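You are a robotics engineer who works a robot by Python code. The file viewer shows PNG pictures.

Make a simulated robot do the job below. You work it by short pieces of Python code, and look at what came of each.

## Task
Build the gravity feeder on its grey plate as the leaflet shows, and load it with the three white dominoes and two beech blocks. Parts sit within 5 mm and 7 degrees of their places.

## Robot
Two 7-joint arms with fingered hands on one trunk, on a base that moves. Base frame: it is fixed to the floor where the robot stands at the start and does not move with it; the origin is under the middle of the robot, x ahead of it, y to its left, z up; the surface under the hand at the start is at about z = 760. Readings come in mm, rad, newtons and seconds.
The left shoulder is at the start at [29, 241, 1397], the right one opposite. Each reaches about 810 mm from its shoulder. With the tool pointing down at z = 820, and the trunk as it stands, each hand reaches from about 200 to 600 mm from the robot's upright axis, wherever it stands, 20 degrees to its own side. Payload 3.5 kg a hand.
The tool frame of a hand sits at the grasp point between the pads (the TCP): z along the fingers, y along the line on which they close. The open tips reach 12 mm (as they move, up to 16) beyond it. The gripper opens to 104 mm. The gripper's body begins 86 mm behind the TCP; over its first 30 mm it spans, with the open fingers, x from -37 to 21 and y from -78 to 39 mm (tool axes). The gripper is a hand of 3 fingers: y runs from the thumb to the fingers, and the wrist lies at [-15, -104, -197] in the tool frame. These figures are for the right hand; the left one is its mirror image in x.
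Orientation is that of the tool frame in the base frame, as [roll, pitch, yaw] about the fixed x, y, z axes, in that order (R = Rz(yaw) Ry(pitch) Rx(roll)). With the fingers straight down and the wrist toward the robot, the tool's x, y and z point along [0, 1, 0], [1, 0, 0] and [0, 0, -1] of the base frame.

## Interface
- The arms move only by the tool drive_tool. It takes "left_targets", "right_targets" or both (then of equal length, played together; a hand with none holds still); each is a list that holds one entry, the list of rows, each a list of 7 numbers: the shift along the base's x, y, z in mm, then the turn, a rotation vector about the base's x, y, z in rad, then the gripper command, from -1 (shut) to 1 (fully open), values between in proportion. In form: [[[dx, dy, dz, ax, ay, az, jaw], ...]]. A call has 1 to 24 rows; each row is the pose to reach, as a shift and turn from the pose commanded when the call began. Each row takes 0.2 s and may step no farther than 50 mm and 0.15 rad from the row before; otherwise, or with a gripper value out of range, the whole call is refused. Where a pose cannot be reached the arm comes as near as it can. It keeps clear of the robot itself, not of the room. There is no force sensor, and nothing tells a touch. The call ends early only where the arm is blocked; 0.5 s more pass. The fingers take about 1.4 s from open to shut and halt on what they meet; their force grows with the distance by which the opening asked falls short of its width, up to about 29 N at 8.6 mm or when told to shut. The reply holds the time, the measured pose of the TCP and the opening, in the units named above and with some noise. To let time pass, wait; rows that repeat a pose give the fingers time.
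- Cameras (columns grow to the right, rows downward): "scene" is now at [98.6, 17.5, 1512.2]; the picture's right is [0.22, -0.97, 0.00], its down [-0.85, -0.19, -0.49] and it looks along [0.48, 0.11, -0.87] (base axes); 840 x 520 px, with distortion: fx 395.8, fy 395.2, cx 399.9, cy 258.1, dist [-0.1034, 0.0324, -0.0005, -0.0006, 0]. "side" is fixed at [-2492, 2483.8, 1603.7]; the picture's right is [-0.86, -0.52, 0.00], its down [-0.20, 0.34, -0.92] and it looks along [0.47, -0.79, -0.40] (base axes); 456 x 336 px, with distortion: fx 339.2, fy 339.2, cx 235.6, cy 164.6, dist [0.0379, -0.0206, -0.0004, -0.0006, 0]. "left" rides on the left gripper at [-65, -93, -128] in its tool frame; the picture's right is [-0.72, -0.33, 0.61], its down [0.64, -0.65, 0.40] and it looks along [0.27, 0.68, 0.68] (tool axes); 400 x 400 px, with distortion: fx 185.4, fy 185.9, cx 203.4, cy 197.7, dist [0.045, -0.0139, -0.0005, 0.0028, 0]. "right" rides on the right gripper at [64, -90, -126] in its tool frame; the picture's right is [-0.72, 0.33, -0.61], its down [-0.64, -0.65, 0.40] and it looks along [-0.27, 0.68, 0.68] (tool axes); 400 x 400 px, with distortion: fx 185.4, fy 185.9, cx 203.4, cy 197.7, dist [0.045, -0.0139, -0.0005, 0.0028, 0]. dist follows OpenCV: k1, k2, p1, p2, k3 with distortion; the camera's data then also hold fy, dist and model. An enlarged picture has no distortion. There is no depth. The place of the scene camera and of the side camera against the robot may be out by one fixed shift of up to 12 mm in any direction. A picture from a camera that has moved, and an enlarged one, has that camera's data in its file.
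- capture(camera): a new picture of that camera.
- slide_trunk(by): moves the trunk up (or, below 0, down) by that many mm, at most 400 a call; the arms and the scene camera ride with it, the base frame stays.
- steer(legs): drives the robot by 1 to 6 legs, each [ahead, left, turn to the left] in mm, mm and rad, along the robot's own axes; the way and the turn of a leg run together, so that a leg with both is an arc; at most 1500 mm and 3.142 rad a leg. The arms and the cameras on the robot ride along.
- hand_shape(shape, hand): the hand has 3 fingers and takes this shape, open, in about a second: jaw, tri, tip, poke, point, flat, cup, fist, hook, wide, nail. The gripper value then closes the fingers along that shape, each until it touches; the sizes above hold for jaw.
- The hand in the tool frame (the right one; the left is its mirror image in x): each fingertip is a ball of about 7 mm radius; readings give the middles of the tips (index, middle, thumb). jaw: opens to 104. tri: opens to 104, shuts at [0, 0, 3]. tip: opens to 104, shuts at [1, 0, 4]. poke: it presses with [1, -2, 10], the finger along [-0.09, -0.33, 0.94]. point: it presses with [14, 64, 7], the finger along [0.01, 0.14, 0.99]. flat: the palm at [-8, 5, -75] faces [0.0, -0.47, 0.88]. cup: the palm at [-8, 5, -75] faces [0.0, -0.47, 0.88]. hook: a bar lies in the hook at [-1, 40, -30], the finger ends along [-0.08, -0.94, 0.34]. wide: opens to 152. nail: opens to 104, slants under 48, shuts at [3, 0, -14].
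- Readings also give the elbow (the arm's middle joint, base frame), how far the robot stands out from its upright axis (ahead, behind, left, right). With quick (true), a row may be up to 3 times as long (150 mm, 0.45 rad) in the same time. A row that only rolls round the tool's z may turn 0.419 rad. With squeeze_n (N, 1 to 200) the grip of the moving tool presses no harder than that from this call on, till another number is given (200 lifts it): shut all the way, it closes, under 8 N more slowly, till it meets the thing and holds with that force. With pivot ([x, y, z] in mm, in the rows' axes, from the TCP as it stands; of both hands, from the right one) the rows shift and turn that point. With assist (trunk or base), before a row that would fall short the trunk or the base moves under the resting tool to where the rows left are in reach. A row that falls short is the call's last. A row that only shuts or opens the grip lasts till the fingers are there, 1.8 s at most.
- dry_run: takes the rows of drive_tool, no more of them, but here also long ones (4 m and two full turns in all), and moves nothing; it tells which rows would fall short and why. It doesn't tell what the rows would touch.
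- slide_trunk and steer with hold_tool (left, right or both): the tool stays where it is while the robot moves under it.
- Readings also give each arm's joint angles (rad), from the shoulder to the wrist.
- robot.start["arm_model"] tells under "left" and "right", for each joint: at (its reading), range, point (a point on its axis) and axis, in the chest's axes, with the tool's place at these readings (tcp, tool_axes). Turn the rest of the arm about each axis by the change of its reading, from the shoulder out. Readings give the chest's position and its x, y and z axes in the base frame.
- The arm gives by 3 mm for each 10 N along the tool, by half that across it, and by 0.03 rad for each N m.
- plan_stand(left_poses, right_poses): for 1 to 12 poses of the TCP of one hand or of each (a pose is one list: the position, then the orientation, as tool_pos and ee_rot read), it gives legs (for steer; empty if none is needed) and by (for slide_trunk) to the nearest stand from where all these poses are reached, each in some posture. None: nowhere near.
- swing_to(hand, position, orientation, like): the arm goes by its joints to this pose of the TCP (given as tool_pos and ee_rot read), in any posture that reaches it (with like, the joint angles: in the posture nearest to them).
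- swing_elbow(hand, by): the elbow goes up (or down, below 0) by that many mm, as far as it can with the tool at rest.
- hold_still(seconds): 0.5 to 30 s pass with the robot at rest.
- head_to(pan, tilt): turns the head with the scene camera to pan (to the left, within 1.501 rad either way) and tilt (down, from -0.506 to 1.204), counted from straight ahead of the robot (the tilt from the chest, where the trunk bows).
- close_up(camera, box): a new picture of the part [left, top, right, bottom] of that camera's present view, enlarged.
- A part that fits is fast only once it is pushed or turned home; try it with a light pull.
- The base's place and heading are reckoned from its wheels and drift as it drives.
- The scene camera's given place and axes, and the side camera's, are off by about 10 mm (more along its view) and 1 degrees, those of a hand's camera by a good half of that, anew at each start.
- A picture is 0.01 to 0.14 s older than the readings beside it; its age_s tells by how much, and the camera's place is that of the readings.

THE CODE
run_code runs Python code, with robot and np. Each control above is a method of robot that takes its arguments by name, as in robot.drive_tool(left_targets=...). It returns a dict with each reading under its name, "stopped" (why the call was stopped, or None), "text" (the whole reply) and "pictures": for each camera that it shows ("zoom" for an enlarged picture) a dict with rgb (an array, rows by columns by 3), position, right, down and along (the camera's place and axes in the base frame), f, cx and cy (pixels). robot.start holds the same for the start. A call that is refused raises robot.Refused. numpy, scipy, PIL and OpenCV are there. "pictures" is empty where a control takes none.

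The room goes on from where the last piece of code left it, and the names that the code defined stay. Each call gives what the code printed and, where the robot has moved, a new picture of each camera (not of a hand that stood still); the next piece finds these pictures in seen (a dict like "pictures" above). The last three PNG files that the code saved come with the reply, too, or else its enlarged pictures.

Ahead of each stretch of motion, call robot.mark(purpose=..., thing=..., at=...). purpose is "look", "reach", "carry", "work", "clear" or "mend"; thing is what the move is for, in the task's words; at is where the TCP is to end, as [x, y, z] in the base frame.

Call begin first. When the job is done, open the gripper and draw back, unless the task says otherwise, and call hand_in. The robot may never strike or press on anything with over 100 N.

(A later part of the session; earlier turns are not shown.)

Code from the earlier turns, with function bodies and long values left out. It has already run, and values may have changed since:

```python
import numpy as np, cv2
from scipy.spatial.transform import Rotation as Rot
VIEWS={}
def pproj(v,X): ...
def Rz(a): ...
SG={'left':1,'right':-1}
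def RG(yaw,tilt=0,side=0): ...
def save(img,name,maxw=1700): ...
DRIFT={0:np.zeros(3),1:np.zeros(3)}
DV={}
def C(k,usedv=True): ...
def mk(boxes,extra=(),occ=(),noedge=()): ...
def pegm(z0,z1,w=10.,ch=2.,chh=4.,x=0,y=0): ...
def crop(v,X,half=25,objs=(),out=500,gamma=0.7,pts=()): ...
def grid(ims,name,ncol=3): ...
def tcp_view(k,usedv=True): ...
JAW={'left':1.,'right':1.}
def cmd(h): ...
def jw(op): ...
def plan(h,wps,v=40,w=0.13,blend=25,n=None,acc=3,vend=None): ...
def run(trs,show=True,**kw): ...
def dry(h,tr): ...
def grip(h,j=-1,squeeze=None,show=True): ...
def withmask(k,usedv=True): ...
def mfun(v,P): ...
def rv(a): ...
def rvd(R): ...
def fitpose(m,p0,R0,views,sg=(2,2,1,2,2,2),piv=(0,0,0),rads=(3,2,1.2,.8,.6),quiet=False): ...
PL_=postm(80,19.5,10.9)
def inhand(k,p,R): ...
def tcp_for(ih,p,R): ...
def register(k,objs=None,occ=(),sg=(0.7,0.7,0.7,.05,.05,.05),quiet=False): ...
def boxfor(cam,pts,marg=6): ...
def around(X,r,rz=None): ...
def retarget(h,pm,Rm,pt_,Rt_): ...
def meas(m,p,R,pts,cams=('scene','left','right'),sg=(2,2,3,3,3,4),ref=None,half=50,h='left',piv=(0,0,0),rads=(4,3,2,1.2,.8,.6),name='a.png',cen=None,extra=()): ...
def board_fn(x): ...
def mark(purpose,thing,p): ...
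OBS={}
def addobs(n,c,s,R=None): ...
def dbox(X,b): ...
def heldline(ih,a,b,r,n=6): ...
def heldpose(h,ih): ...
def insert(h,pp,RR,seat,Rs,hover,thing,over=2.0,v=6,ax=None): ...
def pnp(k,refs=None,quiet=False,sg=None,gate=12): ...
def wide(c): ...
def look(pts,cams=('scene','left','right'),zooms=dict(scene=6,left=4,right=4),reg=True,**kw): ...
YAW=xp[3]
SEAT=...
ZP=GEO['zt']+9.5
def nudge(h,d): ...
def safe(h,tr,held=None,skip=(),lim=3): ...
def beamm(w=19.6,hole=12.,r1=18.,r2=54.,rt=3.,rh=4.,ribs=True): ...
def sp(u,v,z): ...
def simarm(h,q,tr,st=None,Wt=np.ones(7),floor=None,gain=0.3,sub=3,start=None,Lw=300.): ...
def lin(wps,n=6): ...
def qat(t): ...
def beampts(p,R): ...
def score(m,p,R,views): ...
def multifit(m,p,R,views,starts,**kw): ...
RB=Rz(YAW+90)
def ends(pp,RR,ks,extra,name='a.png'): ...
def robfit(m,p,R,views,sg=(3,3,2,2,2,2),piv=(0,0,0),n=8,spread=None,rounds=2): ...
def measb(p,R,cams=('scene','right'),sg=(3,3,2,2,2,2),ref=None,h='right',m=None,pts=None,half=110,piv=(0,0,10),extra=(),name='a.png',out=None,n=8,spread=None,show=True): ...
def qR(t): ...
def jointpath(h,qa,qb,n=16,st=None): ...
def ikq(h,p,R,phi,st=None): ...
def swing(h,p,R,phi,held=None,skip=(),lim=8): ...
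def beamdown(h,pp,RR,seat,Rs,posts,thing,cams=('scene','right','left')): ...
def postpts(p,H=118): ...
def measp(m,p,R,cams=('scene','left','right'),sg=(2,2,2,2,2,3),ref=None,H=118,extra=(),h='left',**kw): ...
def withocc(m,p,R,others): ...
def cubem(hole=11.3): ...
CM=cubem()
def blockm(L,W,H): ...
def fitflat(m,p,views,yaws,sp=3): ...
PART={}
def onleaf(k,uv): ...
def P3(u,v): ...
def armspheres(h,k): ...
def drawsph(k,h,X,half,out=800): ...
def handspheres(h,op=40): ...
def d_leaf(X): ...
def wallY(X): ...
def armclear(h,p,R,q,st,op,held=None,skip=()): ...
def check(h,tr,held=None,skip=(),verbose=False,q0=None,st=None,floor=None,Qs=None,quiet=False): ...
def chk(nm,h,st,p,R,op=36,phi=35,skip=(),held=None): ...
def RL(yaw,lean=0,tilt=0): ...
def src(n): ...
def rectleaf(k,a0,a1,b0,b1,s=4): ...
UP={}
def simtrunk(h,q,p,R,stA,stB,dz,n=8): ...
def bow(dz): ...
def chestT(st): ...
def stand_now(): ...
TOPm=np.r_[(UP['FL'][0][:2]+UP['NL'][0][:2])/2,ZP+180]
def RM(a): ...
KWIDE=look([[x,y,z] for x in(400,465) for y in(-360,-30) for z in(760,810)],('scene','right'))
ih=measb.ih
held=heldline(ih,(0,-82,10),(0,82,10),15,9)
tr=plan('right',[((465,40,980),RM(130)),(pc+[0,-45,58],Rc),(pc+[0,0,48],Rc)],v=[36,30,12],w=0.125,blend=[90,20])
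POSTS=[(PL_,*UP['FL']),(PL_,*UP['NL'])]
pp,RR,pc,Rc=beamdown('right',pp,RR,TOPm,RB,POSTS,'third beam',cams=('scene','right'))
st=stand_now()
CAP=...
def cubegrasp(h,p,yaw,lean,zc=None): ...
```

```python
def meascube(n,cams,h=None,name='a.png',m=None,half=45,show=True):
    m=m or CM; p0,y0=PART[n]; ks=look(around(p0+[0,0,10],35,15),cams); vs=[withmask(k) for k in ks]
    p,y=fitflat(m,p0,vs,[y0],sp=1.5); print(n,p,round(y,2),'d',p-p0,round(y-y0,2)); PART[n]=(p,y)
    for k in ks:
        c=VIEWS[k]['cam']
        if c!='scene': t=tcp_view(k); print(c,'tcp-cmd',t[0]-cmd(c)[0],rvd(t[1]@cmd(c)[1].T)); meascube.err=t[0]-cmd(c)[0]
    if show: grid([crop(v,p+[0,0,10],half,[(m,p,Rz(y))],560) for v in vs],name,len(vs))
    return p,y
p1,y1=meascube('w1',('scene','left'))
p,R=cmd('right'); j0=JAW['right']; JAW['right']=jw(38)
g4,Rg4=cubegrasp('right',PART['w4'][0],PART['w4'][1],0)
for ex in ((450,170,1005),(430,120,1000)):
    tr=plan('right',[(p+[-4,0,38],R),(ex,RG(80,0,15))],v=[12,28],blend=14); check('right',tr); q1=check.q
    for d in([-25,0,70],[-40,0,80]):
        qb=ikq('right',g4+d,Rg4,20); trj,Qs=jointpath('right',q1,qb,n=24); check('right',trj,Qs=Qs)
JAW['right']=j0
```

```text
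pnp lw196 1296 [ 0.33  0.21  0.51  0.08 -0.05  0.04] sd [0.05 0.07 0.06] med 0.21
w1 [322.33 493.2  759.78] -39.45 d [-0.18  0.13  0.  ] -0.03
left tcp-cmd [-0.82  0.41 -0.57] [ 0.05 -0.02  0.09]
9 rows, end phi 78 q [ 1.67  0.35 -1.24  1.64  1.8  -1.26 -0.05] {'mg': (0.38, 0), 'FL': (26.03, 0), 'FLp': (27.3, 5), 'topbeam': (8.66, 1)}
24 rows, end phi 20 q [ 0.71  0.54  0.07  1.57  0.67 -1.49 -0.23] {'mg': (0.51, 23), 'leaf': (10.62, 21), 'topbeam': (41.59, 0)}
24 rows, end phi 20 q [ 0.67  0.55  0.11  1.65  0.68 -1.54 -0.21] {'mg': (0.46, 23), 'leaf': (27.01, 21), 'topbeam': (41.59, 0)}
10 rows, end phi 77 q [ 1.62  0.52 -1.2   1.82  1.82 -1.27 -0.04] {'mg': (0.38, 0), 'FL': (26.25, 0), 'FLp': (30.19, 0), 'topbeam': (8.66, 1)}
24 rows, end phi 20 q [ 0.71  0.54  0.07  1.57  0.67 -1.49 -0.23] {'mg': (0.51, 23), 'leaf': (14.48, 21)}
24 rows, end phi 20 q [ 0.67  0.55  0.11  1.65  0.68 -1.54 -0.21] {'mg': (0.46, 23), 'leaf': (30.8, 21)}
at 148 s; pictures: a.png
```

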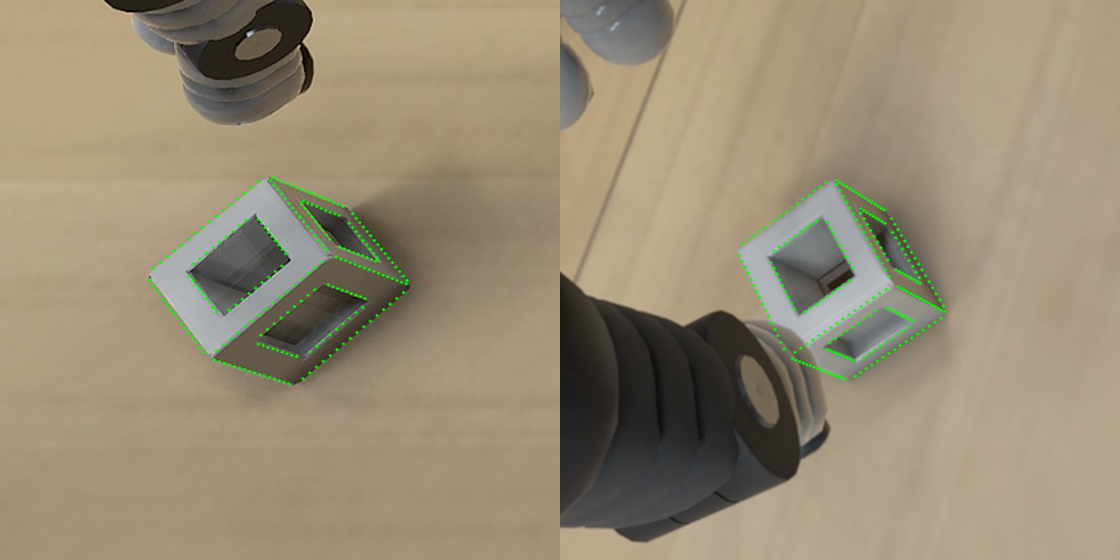

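```python
p,R=cmd('right'); mark('clear','third beam',(430,120,1000))
grip('right',jw(38),show=False)
trR=plan('right',[(p+[-4,0,38],R),((430,120,1000),RG(80,0,15))],v=[12,28],blend=14); safe('right',trR)
g1,Rg1=cubegrasp('left',p1,y1,0); g1=g1+Rg1@[0,1.2,0]-meascube.err
trL=plan('left',[(g1,Rg1,jw(36))],v=8,acc=2,n=len(trR)); safe('left',trL,skip=('w1',))
run({'right':trR,'left':trL})
mark('reach','white cap',g4+[-40,0,80])
swing('right',g4+[-40,0,80],Rg4,20)
p4,y4=meascube('w4',('scene','right'),name='b.png'); e4=meascube.err
p1,y1=meascube('w1',('scene','left'))
```

```text
10 rows, end phi 77 q [ 1.62  0.52 -1.2   1.82  1.82 -1.27 -0.04] {'mg': (0.38, 0), 'FL': (26.25, 0), 'FLp': (30.19, 0), 'topbeam': (8.66, 1)}
10 rows, end phi 48 q [-0.45  0.62  0.58  2.28  1.22 -1.29 -0.65] {'mg': (0.15, 0), 'table': (4.27, 9)}
left cmd [322.61 490.25 775.54] err [-0.56 -0.41 -1.24] [-0.07  0.09 -0.04] w 37.0 tips [[-5.6, 25.1, 4.2], [10.6, 24.9, 3.7], [0.2, -27.4, 3.1]] q [-0.46  0.62  0.59  2.28  1.23 -1.28 -0.66] elb [-24. 561. 932.]
right cmd [ 430.  120. 1000.] err [-0.03 -0.47 -0.2 ] [-0.03  0.02 -0.08] w 36.2 tips [[6.7, 26.0, 4.4], [-11.0, 26.5, 3.6], [0.7, -27.5, 3.7]] q [ 1.64  0.52 -1.22  1.82  1.83 -1.25 -0.04] elb [ 372. -241. 1105.]
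t 152.2 chest [  78.45  129.18 1133.3 ] stopped None
16 rows, end phi 20 q [ 0.67  0.55  0.11  1.66  0.68 -1.54 -0.21] {'mg': (0.46, 15), 'leaf': (33.47, 14)}
left cmd [322.61 490.25 775.54] err [-0.56 -0.41 -1.14] [-0.07  0.09 -0.04] w 37.0 tips [[-5.6, 25.1, 4.2], [10.6, 24.9, 3.7], [0.2, -27.4, 3.1]] q [-0.46  0.62  0.59  2.28  1.23 -1.28 -0.66] elb [-24. 561. 932.]
right cmd [ 579.91 -266.87  854.98] err [ 0.44  0.47 -0.08] [0.14 0.18 0.17] w 36.2 tips [[6.7, 26.0, 4.4], [-11.0, 26.5, 3.6], [0.7, -27.5, 3.7]] q [ 0.67  0.56  0.1   1.65  0.69 -1.54 -0.2 ] elb [ 236. -274.  917.]
t 154.7 chest [  78.45  129.18 1133.3 ] stopped None
phi 20.971185069054304 [637.0, 240.0, 508.0, 482.0]
pnp sw198 1800 [ 0.1   0.06 -0.17  0.   -0.01  0.  ] sd [0.11 0.1  0.11] med 0.19
pnp rw200 1217 [ 0.77 -1.06  0.04 -0.05 -0.    0.09] sd [0.09 0.07 0.1 ] med 0.22
w4 [ 620.25 -269.24  759.78] 10.64 d [-0.1  -0.11  0.  ] -0.52
right tcp-cmd [ 0.91 -0.04 -1.  ] [0.09 0.11 0.29]
pnp lw203 1015 [ 0.95 -0.71 -0.22 -0.07 -0.08  0.09] sd [0.04 0.07 0.05] med 0.22
w1 [322.29 493.14 759.78] -39.16 d [-0.04 -0.07  0.  ] 0.29
left tcp-cmd [-1.04  0.75 -0.9 ] [ 0.01  0.01 -0.04]
at 155 s; pictures: scene, right, left, side, b.png, a.png
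```

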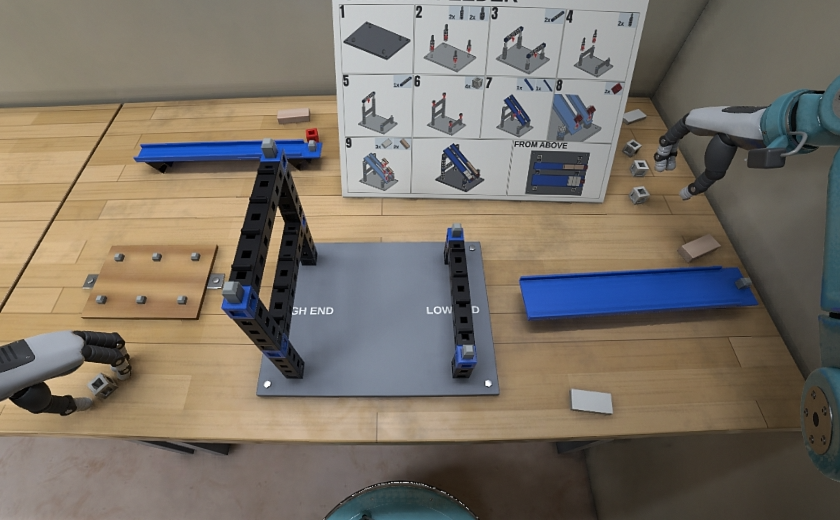

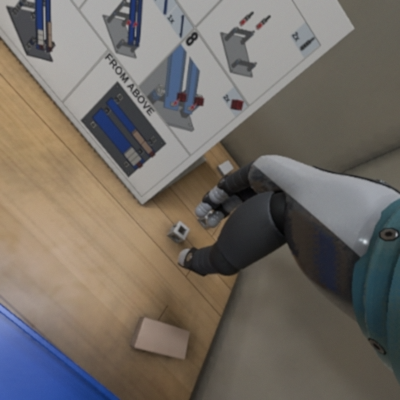

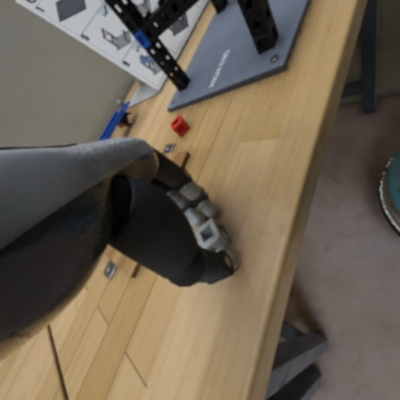

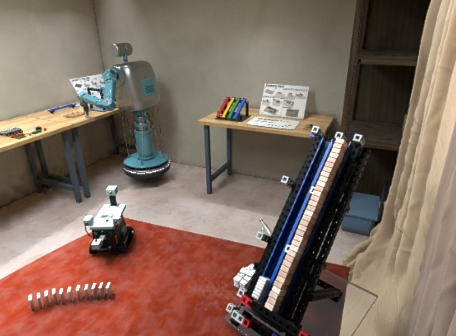

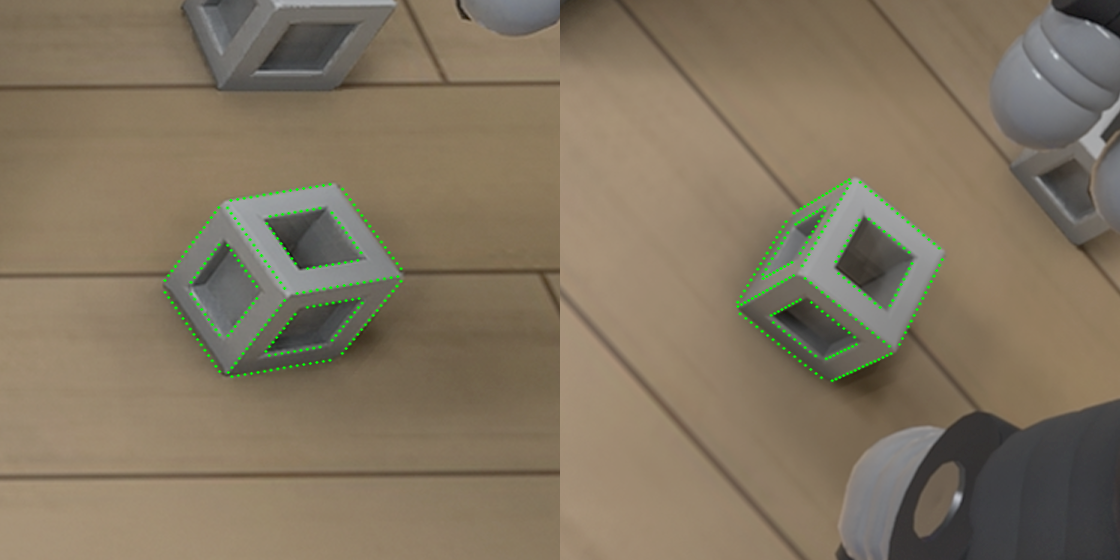

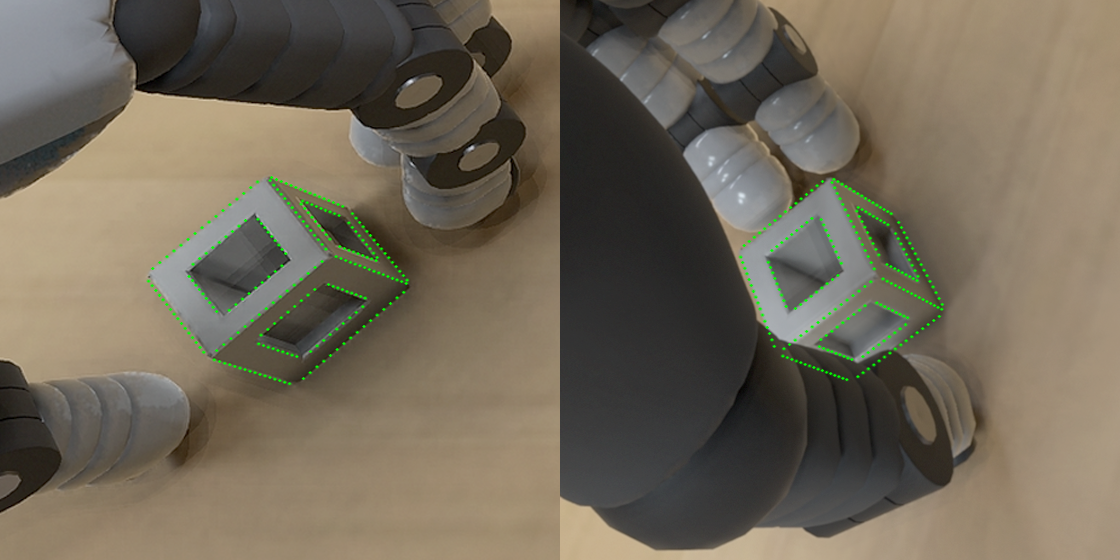

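```python
g4,Rg4=cubegrasp('right',p4,y4,0); g4=g4+Rg4@[0.6,1.2,0]-e4*[0.7,0.7,1]
mark('reach','white cap',g4)
trR=plan('right',[(g4+[-4,0,32],Rg4,jw(32)),(g4,Rg4)],v=[18,9],blend=14,acc=2); safe('right',trR,skip=('w4',))
pl,Rl=cmd('left'); run({'right':trR,'left':[(pl,Rl,-1)]*len(trR)},squeeze_n=5)
meascube('w4',('scene','right'),name='b.png'); print('inhand',inhand([k for k in VIEWS if k[0]=='r'][-1],PART['w4'][0],Rz(PART['w4'][1]))[0])
def measc(h,p,R,cams,ref=None,name='a.png',extra=(),sg=(2.5,2.5,2,4,4,5),half=32,m=None):
    pp,RR=measb(p,R,cams,sg=sg,ref=ref,h=h,m=m or CM,pts=around(p+R@[0,0,5],32,32),half=half,extra=extra,name=name,out=560); return pp,RR
pL,RL=measc('left',p1,Rz(y1),('scene','left')); ihL=measb.ih
```

```text
8 rows, end phi 20 q [ 0.71  0.48  0.02  1.35  0.62 -1.28 -0.32] {'mg': (0.5, 0), 'leaf': (34.73, 5), 'table': (4.7, 7), 'w3': (11.22, 7)}
left cmd [322.61 490.25 775.54] err [-0.57 -0.51 -0.94] [-0.07  0.09 -0.04] w 15.4 tips [[-5.3, 14.3, 3.7], [11.1, 12.9, 3.4], [-0.7, -17.5, 3.3]] q [-0.46  0.62  0.59  2.28  1.23 -1.28 -0.66] elb [-24. 561. 932.]
right cmd [ 620.26 -266.14  775.97] err [1.44 0.59 0.03] [-0.02  0.09  0.23] w 30.2 tips [[6.1, 22.8, 3.9], [-11.1, 22.5, 3.8], [-0.7, -24.3, 3.0]] q [ 0.71  0.48  0.02  1.35  0.63 -1.27 -0.32] elb [ 249. -253.  910.]
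t 156.7 chest [  78.34  129.09 1133.2 ] stopped None
pnp sw205 1800 [ 0.02  0.09 -0.27  0.   -0.02  0.  ] sd [0.11 0.1  0.11] med 0.19
pnp rw207 777 [-0.17 -0.07 -0.63  0.03  0.02 -0.1 ] sd [0.07 0.07 0.08] med 0.28
w4 [ 620.34 -269.24  759.78] 10.6 d [ 0.08 -0.    0.  ] -0.05
right tcp-cmd [ 0.8   0.56 -1.21] [-0.03  0.18  0.36]
inhand [-3.45 -1.36 14.99]
pnp lw210 1063 [ 0.97 -0.75 -0.29 -0.07 -0.08  0.09] sd [0.04 0.06 0.05] med 0.24
scores [223, 222, 221, 220, 219, 218, 215, 213, 207, 189]
part-ref [-1.02  1.01 -0.19] [-0.51  0.69  5.74]
tcp-cmd [-1.04  0.65 -0.78] inhand [ 2.31 -2.29 15.18] [-0.83  0.19  6.06]
at 157 s; pictures: scene, right, left, side, b.png, a.png
```

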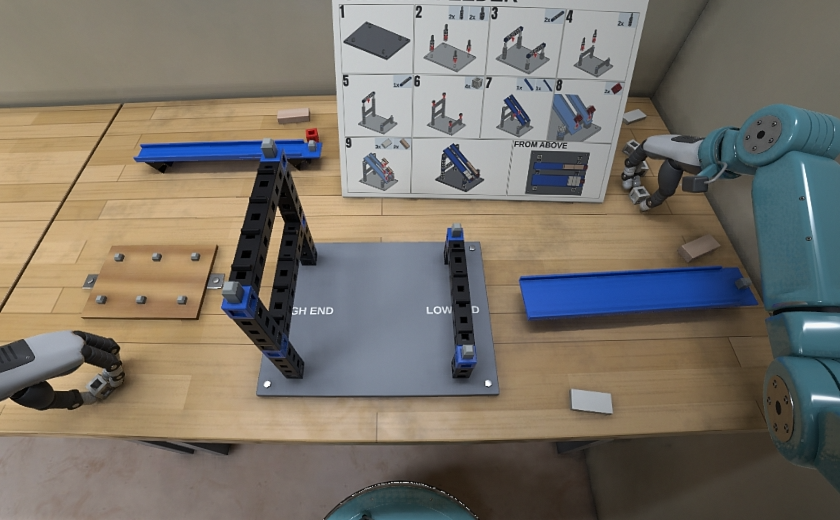

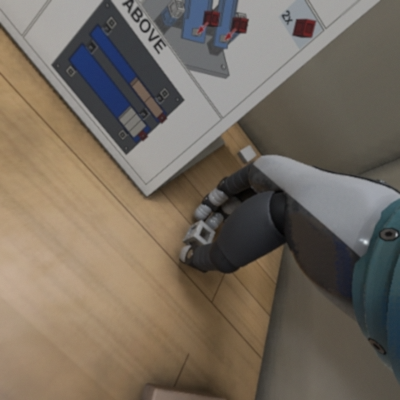

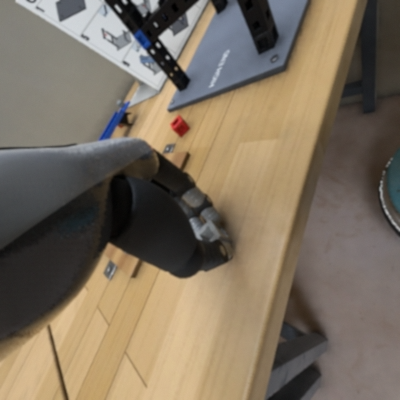

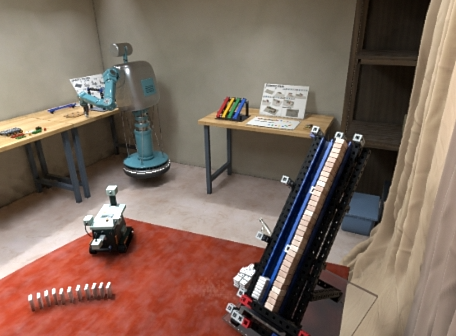

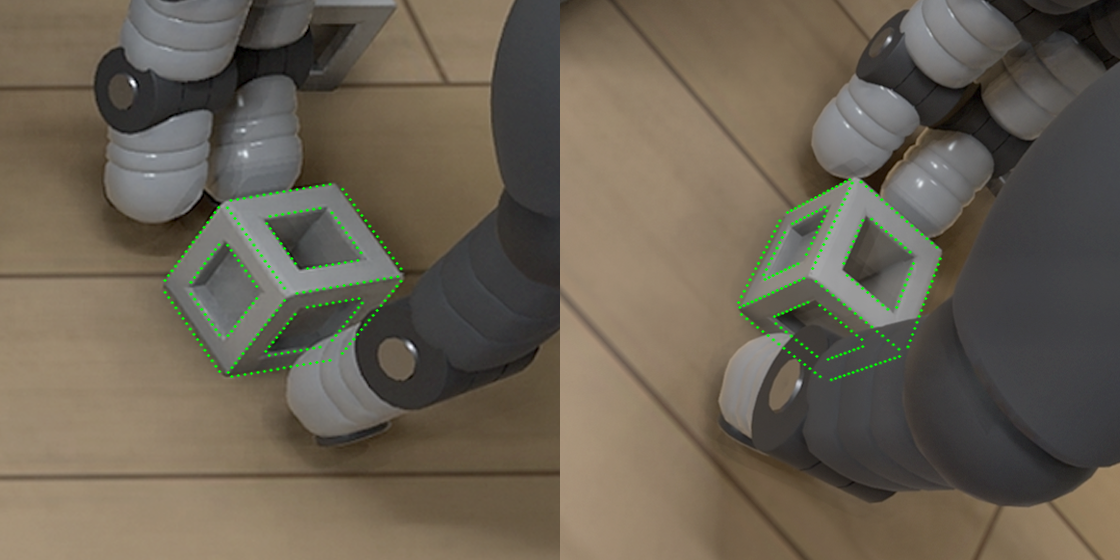

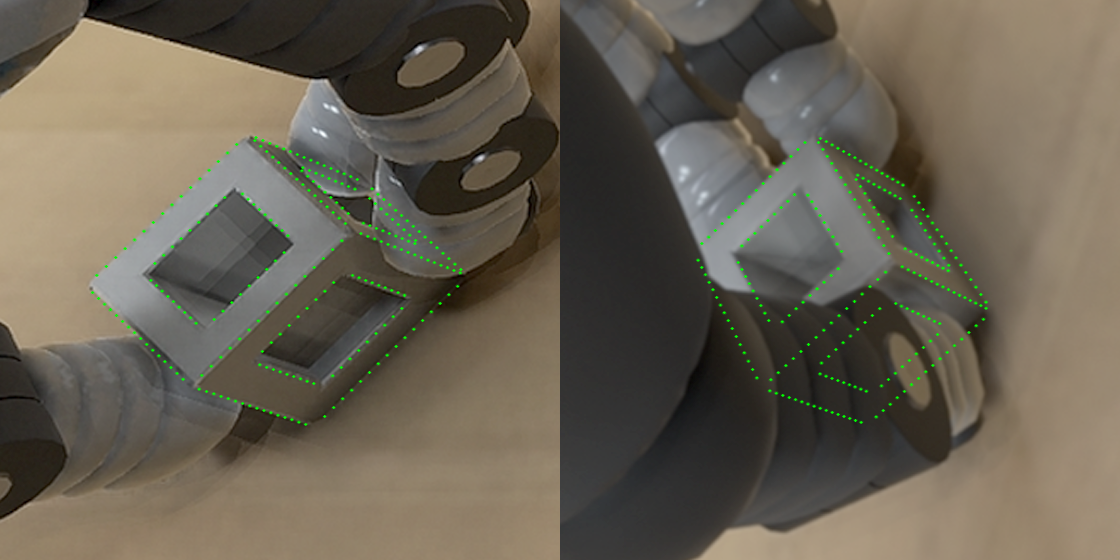

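```python
def capR(ih,Rt):
    """cap orientation (one of four) that keeps the tool nearest to Rt"""
    return min([Rz(YAW+90*i) for i in range(4)],key=lambda Rc:Rot.from_matrix(Rc@ih[1].T@Rt.T).magnitude())
RcL=capR(ihL,RG(-90)); pcL,RtL=tcp_for(ihL,CAP['NL'],RcL); print(pcL,rvd(RtL@RG(0).T))
heldL=([ihL[0]+ihL[1]@[0,0,10]],13)
p,R=cmd('left')
for mid in ((360,430,930),(390,420,930),(400,400,950)):
    trL=plan('left',[(p+[0,0,40],R),(mid,RG(-62)),(pcL+[4,50,38],RtL),(pcL+[0,0,26],RtL)],v=[12,32,30,12],blend=[20,70,22])
    check('left',trL,heldL,skip=('w1',))
dry('left',trL)
```

```text
[341.35 249.93 984.43] [  0.51  -0.82 -96.39]
20 rows, end phi 55 q [ 1.23  0.76 -0.61  2.35  1.82 -1.6  -0.19] {'mg': (0.12, 6), 'table': (1.4, 0), 'NL': (43.0, 19), 'NLp': (5.0, 19), 'topbeam': (17.98, 19)}
20 rows, end phi 52 q [ 1.19  0.72 -0.56  2.35  1.8  -1.65 -0.18] {'mg': (0.15, 5), 'table': (1.49, 0), 'NL': (43.0, 19), 'NLp': (5.0, 19), 'topbeam': (17.98, 19)}
20 rows, end phi 51 q [ 1.19  0.71 -0.55  2.35  1.8  -1.66 -0.18] {'mg': (0.13, 5), 'table': (1.55, 0), 'NL': (43.0, 19), 'NLp': (5.0, 19), 'topbeam': (17.98, 19)}
every row is in reach
left fingertips at the last pose, as now bent (base frame): [[301.0, 277.0, 1006.0], [318.0, 278.0, 1006.0], [307.0, 309.0, 1007.0]]
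at 157 s; pictures: scene, side
```

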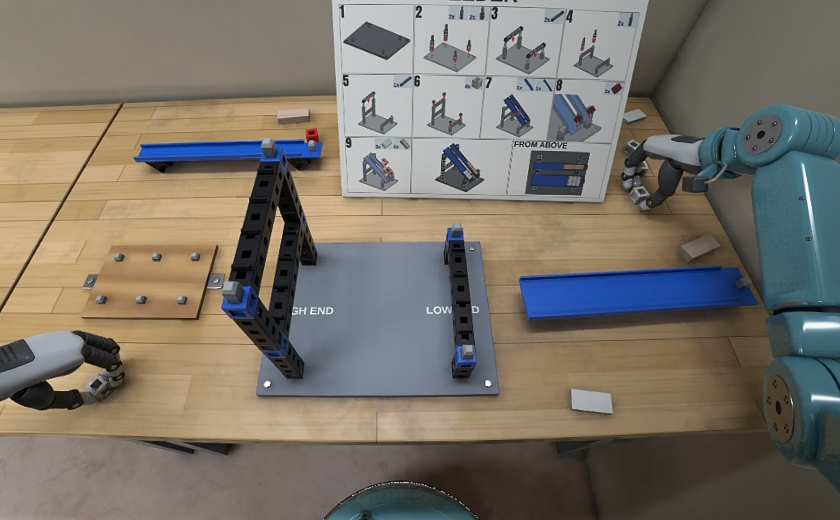

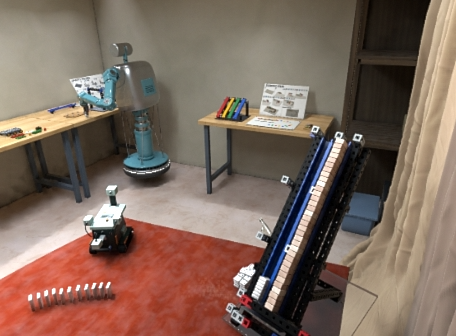

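```python
trL=plan('left',[(p+[0,0,40],R),((385,420,930),RG(-62)),(pcL+[4,50,38],RtL),(pcL+[0,0,26],RtL)],v=[12,32,30,12],blend=[20,70,22])
OBS.pop('w1'); safe('left',trL,heldL)
pr,Rr=cmd('right'); pr=pr+Rr@[-1.4,0,0]
mark('carry','white cap',pcL+[0,0,26]); run({'left':trL,'right':[(pr,Rr,JAW['right'])]+[(pr,Rr,-1)]*(len(trL)-1)},squeeze_n=5)
def pegat(p,R=None):
    b,e,o=pegm(0,18,10.9,2,4); return (mk([b],e,[o]),np.array(p,float),Rz(YAW) if R is None else R)
pR,RR4=measc('right',*[PART['w4'][0],Rz(PART['w4'][1])],('scene','right'),name='b.png'); ihR=measb.ih
pL,RL=measc('left',*heldpose('left',ihL),('scene','left'),ref=(CAP['NL'],RcL),extra=[pegat(CAP['NL'])]); ihL=measb.ih
```

```text
20 rows, end phi 52 q [ 1.2   0.72 -0.56  2.35  1.8  -1.65 -0.18] {'mg': (0.14, 5), 'table': (1.47, 0), 'NL': (43.0, 19), 'NLp': (5.0, 19), 'topbeam': (17.98, 19)}
left cmd [ 341.35  249.93 1010.43] err [-0.06 -0.27  0.47] [0.   0.04 0.01] w 15.0 tips [[-5.3, 14.3, 3.7], [11.1, 12.9, 3.4], [-0.7, -16.9, 2.8]] q [ 1.2   0.73 -0.57  2.35  1.8  -1.64 -0.18] elb [ 312.  556. 1024.]
right cmd [ 620.52 -267.52  775.97] err [-0.79  0.   -0.27] [-0.02  0.09  0.23] w 14.6 tips [[6.4, 16.4, 3.2], [-12.1, 14.5, 4.5], [-0.5, -15.7, 2.8]] q [ 0.71  0.49  0.02  1.34  0.64 -1.28 -0.32] elb [ 251. -253.  911.]
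t 161.0 chest [  78.52  128.97 1132.9 ] stopped None
pnp sw212 1800 [ 0.09  0.12 -0.25  0.   -0.01 -0.  ] sd [0.1  0.1  0.09] med 0.18
pnp rw214 828 [ 0.87  1.22  0.08 -0.11  0.08 -0.03] sd [0.07 0.07 0.08] med 0.28
scores [208, 207, 207, 207, 206, 206, 206, 206, 206, 206]
part-ref [ 0.16 -0.84 -0.42] [-1.59  1.1  -2.57]
tcp-cmd [ 0.68 -0.08 -0.81] inhand [-2.31 -1.13 15.81] [-1.37  1.26 -2.96]
pnp lw217 1312 [-1.51 -0.71 -0.64 -0.01 -0.08  0.07] sd [0.21 0.17 0.22] med 0.19
scores [171, 171, 171, 171, 171, 171, 171, 170, 170, 169]
part-ref [ 0.54 -0.09 25.42] [-0.32 -0.09  0.34]
tcp-cmd [ 0.36  0.09 -0.54] inhand [ 2.48 -2.15 15.22] [-0.81 -0.03  6.36]
at 161 s; pictures: scene, right, left, side, b.png, a.png
```

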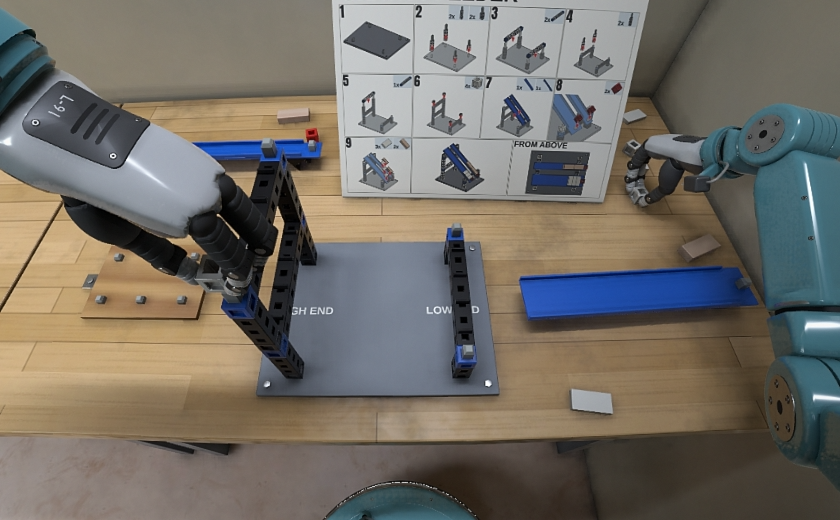

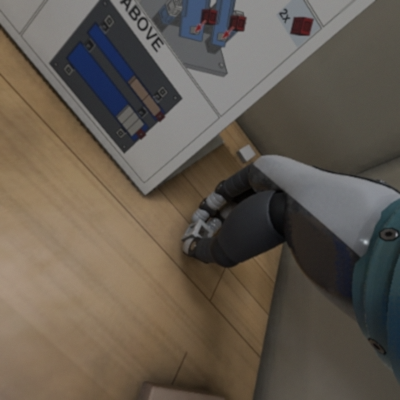

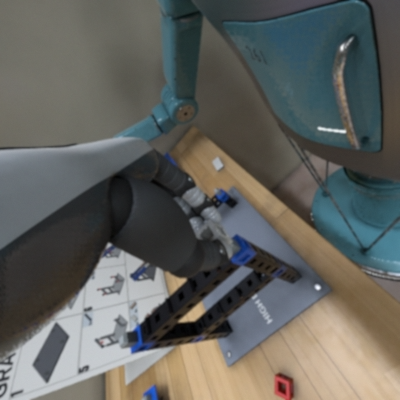

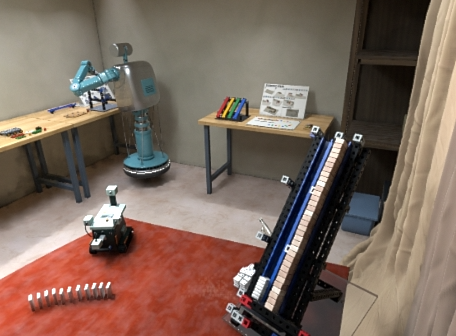

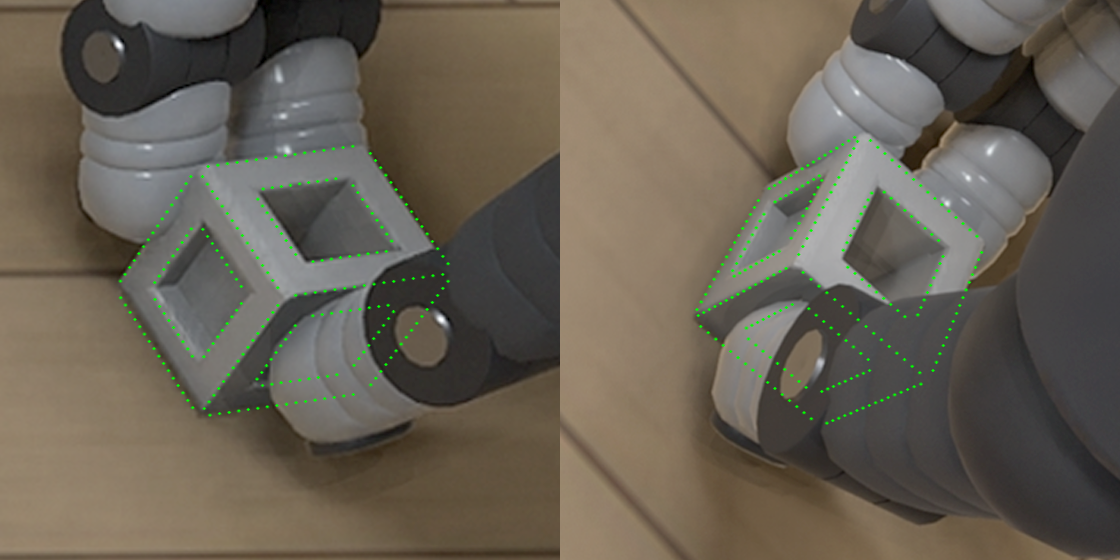

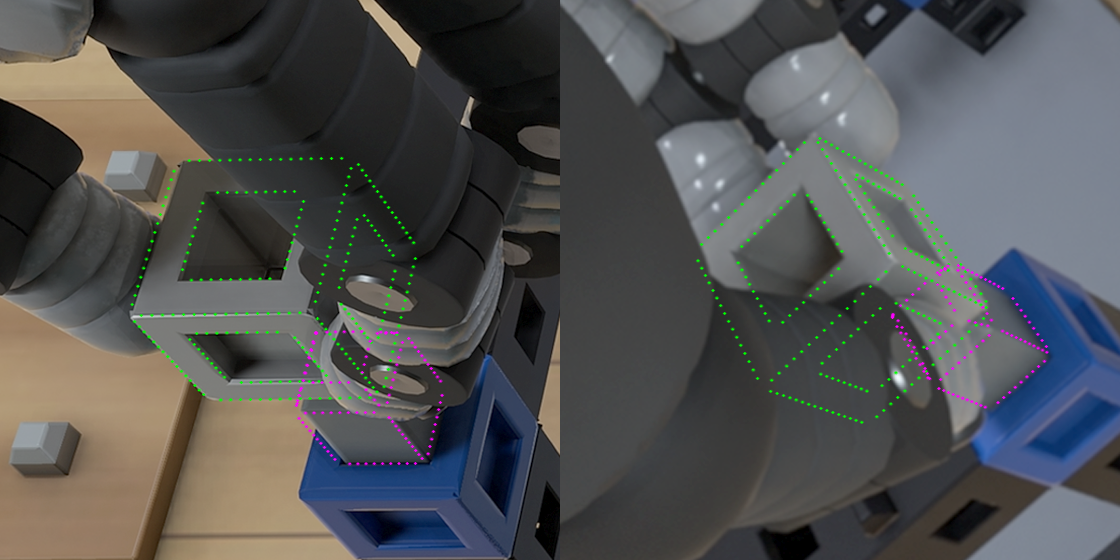

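```python
pcL,RtL=insert('left',pL,RL,CAP['NL']+[0,-0.3,0],RcL,21,'white cap',over=1.3,v=5)
pL,RL=measc('left',CAP['NL'],RcL,('scene','left'),extra=[pegat(CAP['NL'])])
```

```text
left cmd [340.82 249.66 983.7 ] err [-1.09 -0.3   0.1 ] [ 0.09 -0.16 -0.16] w 15.3 tips [[-6.2, 14.6, 3.7], [11.1, 12.9, 3.4], [-0.7, -16.9, 2.8]] q [ 1.12  0.75 -0.59  2.37  1.74 -1.61 -0.24] elb [ 299.  559. 1010.]
right cmd [ 620.52 -267.52  775.97] err [-0.79  0.   -0.17] [-0.02  0.09  0.23] w 14.6 tips [[6.4, 16.4, 3.2], [-12.1, 14.5, 4.5], [-0.5, -15.7, 2.8]] q [ 0.71  0.49  0.02  1.34  0.64 -1.28 -0.32] elb [ 251. -253.  911.]
t 162.8 chest [  78.42  128.98 1133.  ] stopped None
pnp sw219 1800 [ 0.09  0.06 -0.17  0.01 -0.01 -0.  ] sd [0.1  0.1  0.09] med 0.18
pnp lw221 1163 [-0.92 -1.84 -0.24 -0.03 -0.03  0.02] sd [0.19 0.17 0.2 ] med 0.18
scores [182, 181, 181, 181, 181, 181, 180, 180, 180, 179]
part-ref [ 0.11 -0.65 -0.81] [ 0.42  0.14 -0.49]
tcp-cmd [ 0.26 -0.21 -0.53] inhand [ 2.66 -2.11 14.75] [-1.12  0.29  6.02]
at 163 s; pictures: scene, left, side, a.png
```

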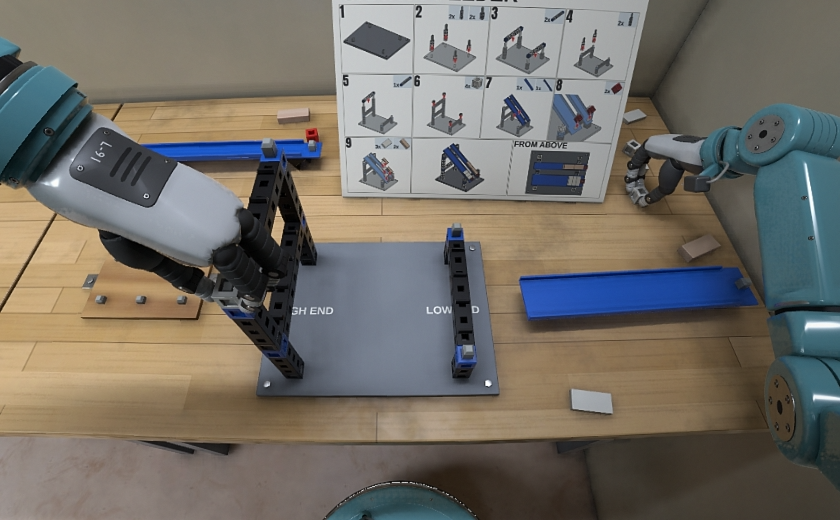

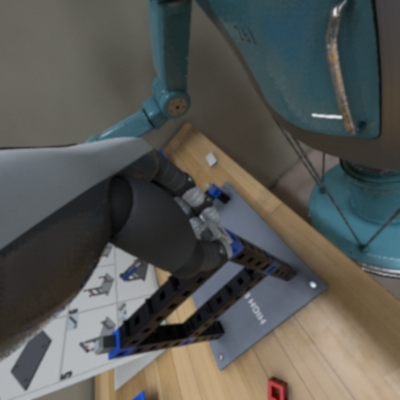

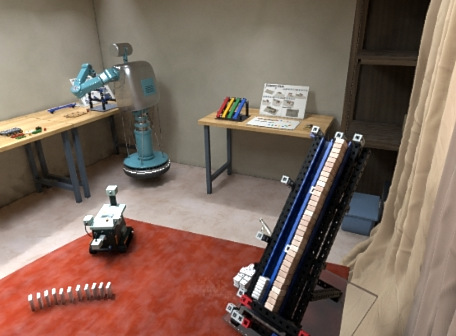

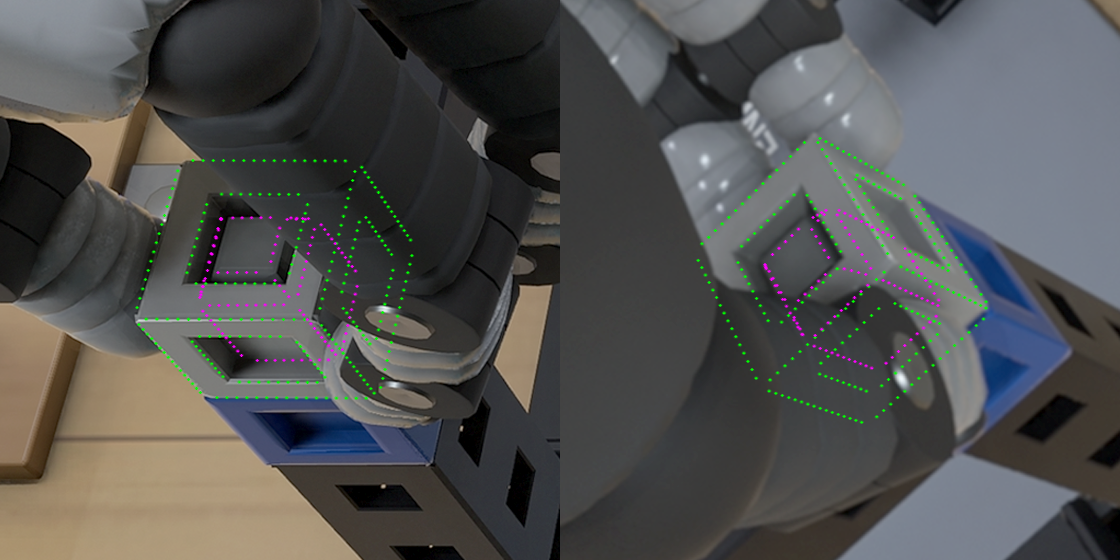

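```python
print([k for k in VIEWS if k[0] in 'lr'][:40])
ims=[]
for k,X,hf in (('s179',(433,-195,790),190),('r180',(433,-195,790),190)):
    ims.append(crop(C(k),X,hf,(),850))
grid(ims,'a.png',2)
kn=look([[x,y,z] for x in(675,730) for y in(235,575) for z in(760,815)],('scene',))[0]; print(kn)
save((255*(VIEWS[kn]['rgb']/255.)**0.55).astype(np.uint8),'b.png')
ims=[crop(C(k),X,hf,(),560,gamma=0.5) for k,X,hf in (('s3',(700,300,785),65),('s3',(700,520,785),65),('l1',(700,405,785),190),('l3',(700,405,785),190),('lw35',(700,405,785),190),('rw93',(433,-195,790),190))]
grid(ims,'c.png',3)
```

```text
['l0', 'r0', 'l1', 'r1', 'r2', 'l2', 'r3', 'l3', 'l4', 'l11', 'r11', 'l12', 'r12', 'l13', 'r13', 'l14', 'r14', 'l15', 'r15', 'l16', 'r16', 'l17', 'r17', 'l18', 'l19', 'r19', 'lbody', 'l20', 'r20', 'l21', 'r22', 'r23', 'r24', 'rw26', 'r27', 'r29', 'lw31', 'l32', 'lw35', 'l36']
s223
Traceback (most recent call last):
  File "code120", line 8, in <module>
    ims=[crop(C(k),X,hf,(),560,gamma=0.5) for k,X,hf in (('s3',(700,300,785),65),('s3',(700,520,785),65),('l1',(700,405,785),190),('l3',(700,405,785),190),('lw35',(700,405,785),190),('rw93',(433,-195,790),190))]
         ~~~~^^^^^^^^^^^^^^^^^^^^^^^^^^^^
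  File "code27", line 38, in crop
    Mx=np.array([[s,0,(-x0+.5)*s-.5],[0,s,(-y0+.5)*s-.5]]); src=v['rgb'] if s>0.8 else cv2.GaussianBlur(v['rgb'],(0,0),0.4/s)
                                                                                       ~~~~~~~~~~~~~~~~^^^^^^^^^^^^^^^^^^^^^^
cv2.error: OpenCV(4.12.0) /io/opencv/modules/imgproc/src/smooth.dispatch.cpp:293: error: (-215:Assertion failed) ksize.width > 0 && ksize.width % 2 == 1 && ksize.height > 0 && ksize.height % 2 == 1 in function 'createGaussianKernels'
at 163 s; pictures: a.png, b.png
```

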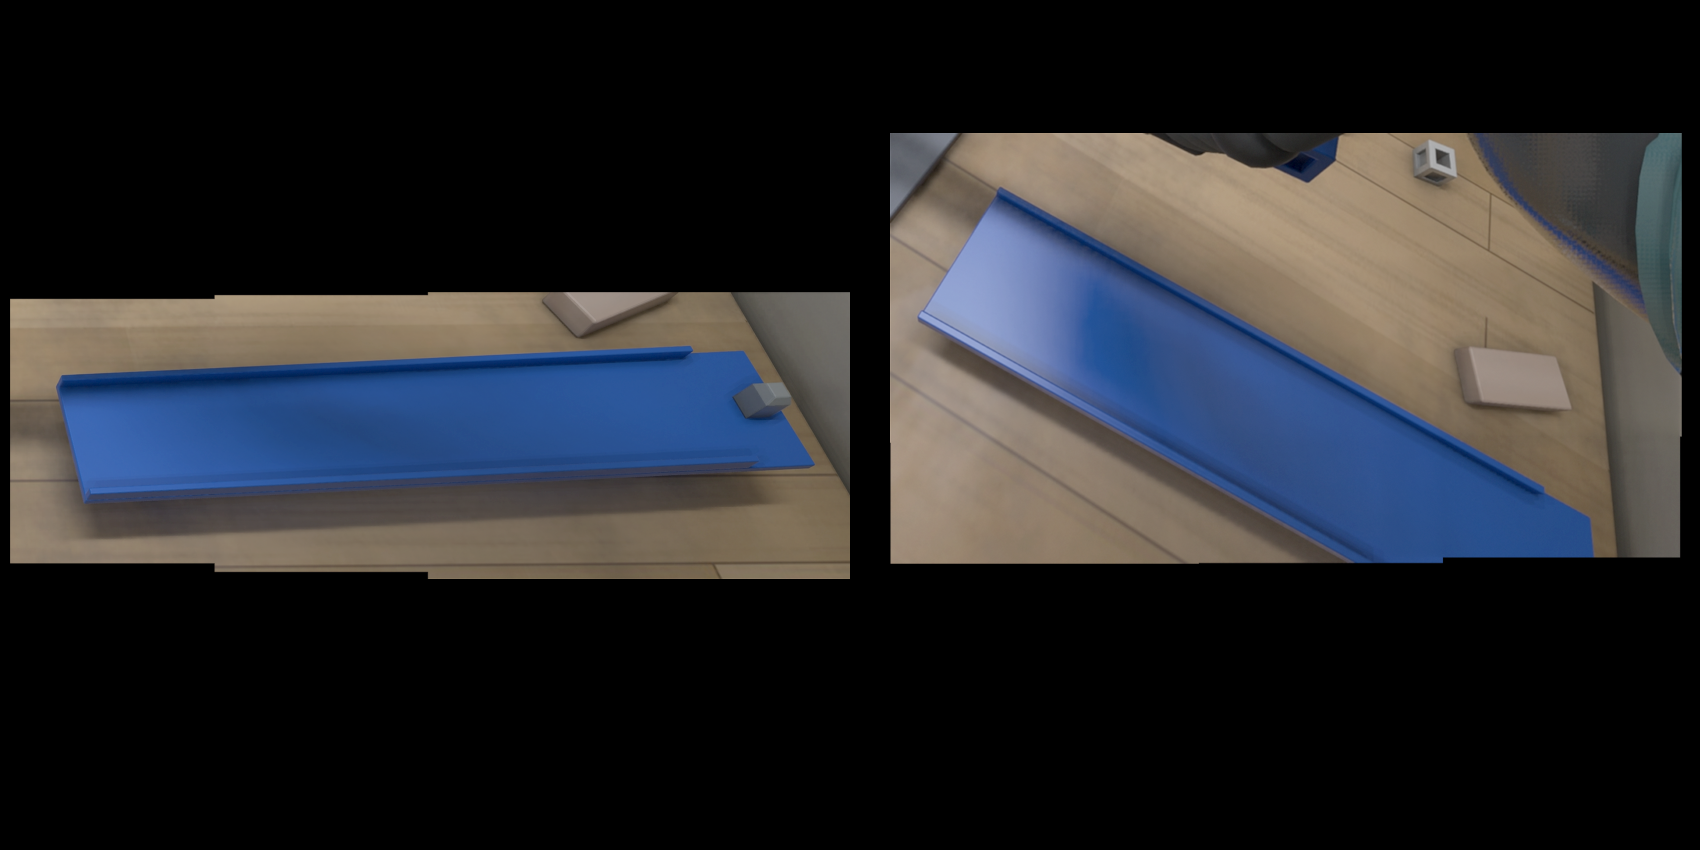

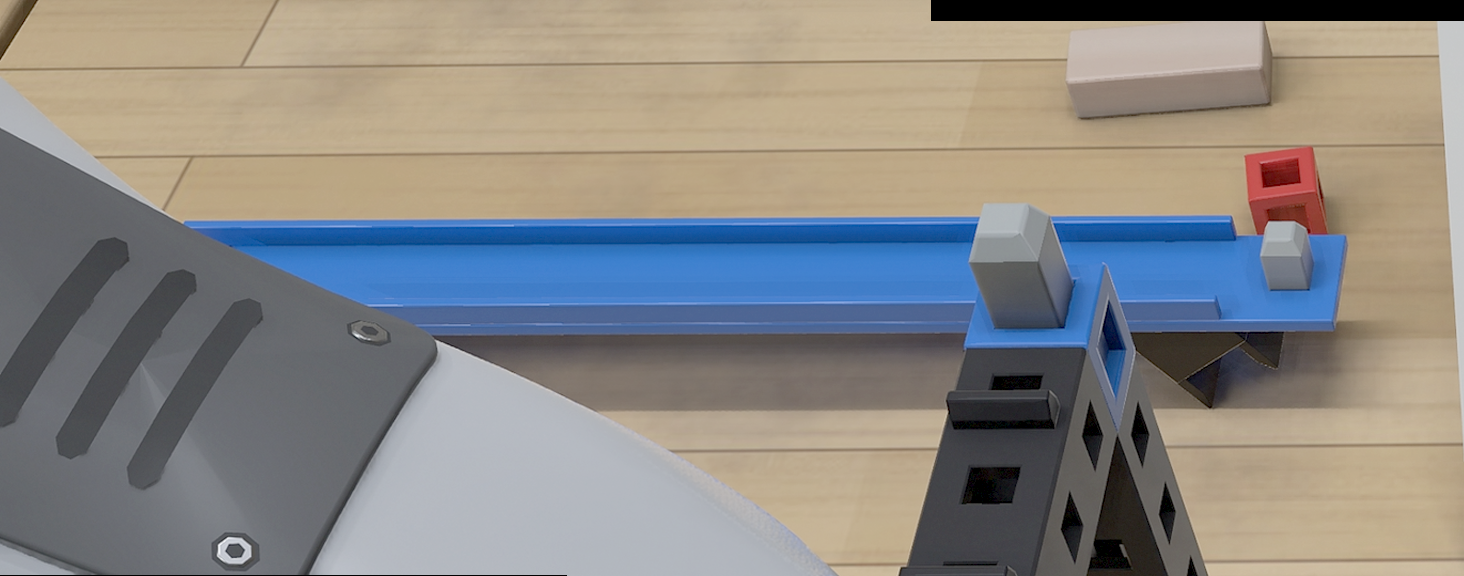

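```python
def bestviews(X,n=12,maxel=90,stand=None):
    X=np.array(X,float); out=[]
    for k in VIEWS:
        if k in('lbody',) or VIEWS[k]['stand'] not in DRIFT or (k not in DV): continue
        try: v=C(k)
        except Exception: continue
        d=X-v['position']; dep=d@v['along']
        if dep<30: continue
        uv=pproj(v,X)[0]; H,W=v['rgb'].shape[:2]
        if not(15<uv[0]<W-15 and 15<uv[1]<H-15) or v['rgb'][int(uv[1]),int(uv[0])].sum()==0: continue
        el=np.degrees(np.arcsin(-d[2]/np.linalg.norm(d)))
        if el<=maxel: out.append((round(v['f']/dep,2),k,round(el),round(np.degrees(np.arctan2(d[1],d[0])))))
    return sorted(out)[::-1][:n]
for X in ((700,280,775),(700,520,775),(433,-75,775),(433,-320,775)): print(X,bestviews(X,22,50))
```

```text
(700, 280, 775) [(np.float64(3.6), 's223', 42, 18), (np.float64(3.59), 's192', 42, 18), (np.float64(3.59), 's188', 42, 18), (np.float64(3.3), 's157', 44, 17), (np.float64(3.3), 's151', 44, 17), (np.float64(3.3), 's145', 44, 17), (np.float64(2.32), 'l3', 38, -36), (np.float64(2.32), 'l2', 38, -36), (np.float64(2.3), 'r0', 48, 43), (np.float64(2.21), 'l13', 32, 18), (np.float64(2.2), 's3', 44, 17), (np.float64(2.2), 'l12', 32, 18), (np.float64(2.19), 'l17', 33, 17), (np.float64(2.19), 'l16', 32, 17), (np.float64(2.17), 'l143', 29, -43), (np.float64(2.12), 's0', 48, 25), (np.float64(2.11), 'l11', 36, 18), (np.float64(1.81), 'lw152', 48, -13), (np.float64(1.75), 'lw45', 21, -23), (np.float64(1.68), 'l0', 45, 14), (np.float64(1.56), 'rw87', 32, 21), (np.float64(1.52), 'lw142', 29, -43)]
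(700, 520, 775) [(np.float64(3.6), 's223', 36, 39), (np.float64(3.6), 's182', 36, 39), (np.float64(2.2), 's3', 39, 37), (np.float64(2.09), 's0', 43, 41), (np.float64(2.08), 's2', 46, 33), (np.float64(2.08), 's1', 47, 33), (np.float64(1.95), 'l3', 44, 8), (np.float64(1.95), 'l2', 44, 8), (np.float64(1.77), 'r1', 45, 49), (np.float64(1.65), 'l186', 20, 2), (np.float64(1.58), 'r149', 21, 61), (np.float64(1.57), 'r155', 21, 61), (np.float64(1.56), 'l0', 38, 41), (np.float64(1.52), 'r27', 18, 64), (np.float64(1.52), 'r22', 18, 64), (np.float64(1.52), 'lw31', 22, 6), (np.float64(1.5), 'sw219', 36, 39), (np.float64(1.5), 'sw212', 36, 39), (np.float64(1.5), 'sw205', 36, 39), (np.float64(1.5), 'sw198', 36, 39), (np.float64(1.5), 'sw191', 36, 39), (np.float64(1.5), 'sw187', 36, 39)]
(433, -75, 775) [(np.float64(2.73), 'rw97', 32, 33), (np.float64(2.66), 'l56', 29, -56), (np.float64(2.51), 'l50', 33, -55), (np.float64(2.14), 'lw41', 33, -93), (np.float64(2.03), 'rw93', 47, 34), (np.float64(2.02), 'lw35', 37, -94), (np.float64(1.86), 'lw55', 29, -56), (np.float64(1.84), 'l90', 26, -85), (np.float64(1.84), 'l84', 26, -85), (np.float64(1.84), 'l78', 26, -85), (np.float64(1.84), 'l64', 26, -85), (np.float64(1.84), 'l116', 26, -85), (np.float64(1.84), 'l110', 26, -85), (np.float64(1.84), 'l104', 26, -85), (np.float64(1.76), 'lw49', 33, -55), (np.float64(1.61), 'l19', 25, -71), (np.float64(1.44), 'l137', 33, -71), (np.float64(1.4), 'l131', 35, -71), (np.float64(1.35), 'l222', 37, -72), (np.float64(1.31), 'l218', 39, -72), (np.float64(1.09), 'lw152', 35, -93), (np.float64(1.05), 'lw146', 37, -93)]
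(433, -320, 775) [(np.float64(4.59), 's179', 43, -63), (np.float64(2.92), 'r98', 32, -34), (np.float64(2.74), 's3', 46, -60), (np.float64(2.32), 'r94', 47, -33), (np.float64(2.05), 'rw97', 32, -34), (np.float64(1.92), 'sw219', 43, -63), (np.float64(1.92), 'sw212', 43, -63), (np.float64(1.92), 'sw181', 43, -63), (np.float64(1.92), 'sw171', 43, -63), (np.float64(1.92), 'sw167', 43, -63), (np.float64(1.92), 'sw164', 43, -63), (np.float64(1.91), 'sw205', 43, -63), (np.float64(1.91), 'sw198', 43, -63), (np.float64(1.91), 'sw191', 43, -63), (np.float64(1.91), 'sw187', 43, -63), (np.float64(1.91), 'sw175', 43, -63), (np.float64(1.72), 'sw99', 46, -60), (np.float64(1.72), 'sw95', 46, -60), (np.float64(1.72), 'sw91', 46, -60), (np.float64(1.72), 'sw79', 46, -60), (np.float64(1.72), 'sw73', 46, -60), (np.float64(1.72), 'sw69', 46, -60)]
at 163 s; pictures: none, as the robot has not moved
```

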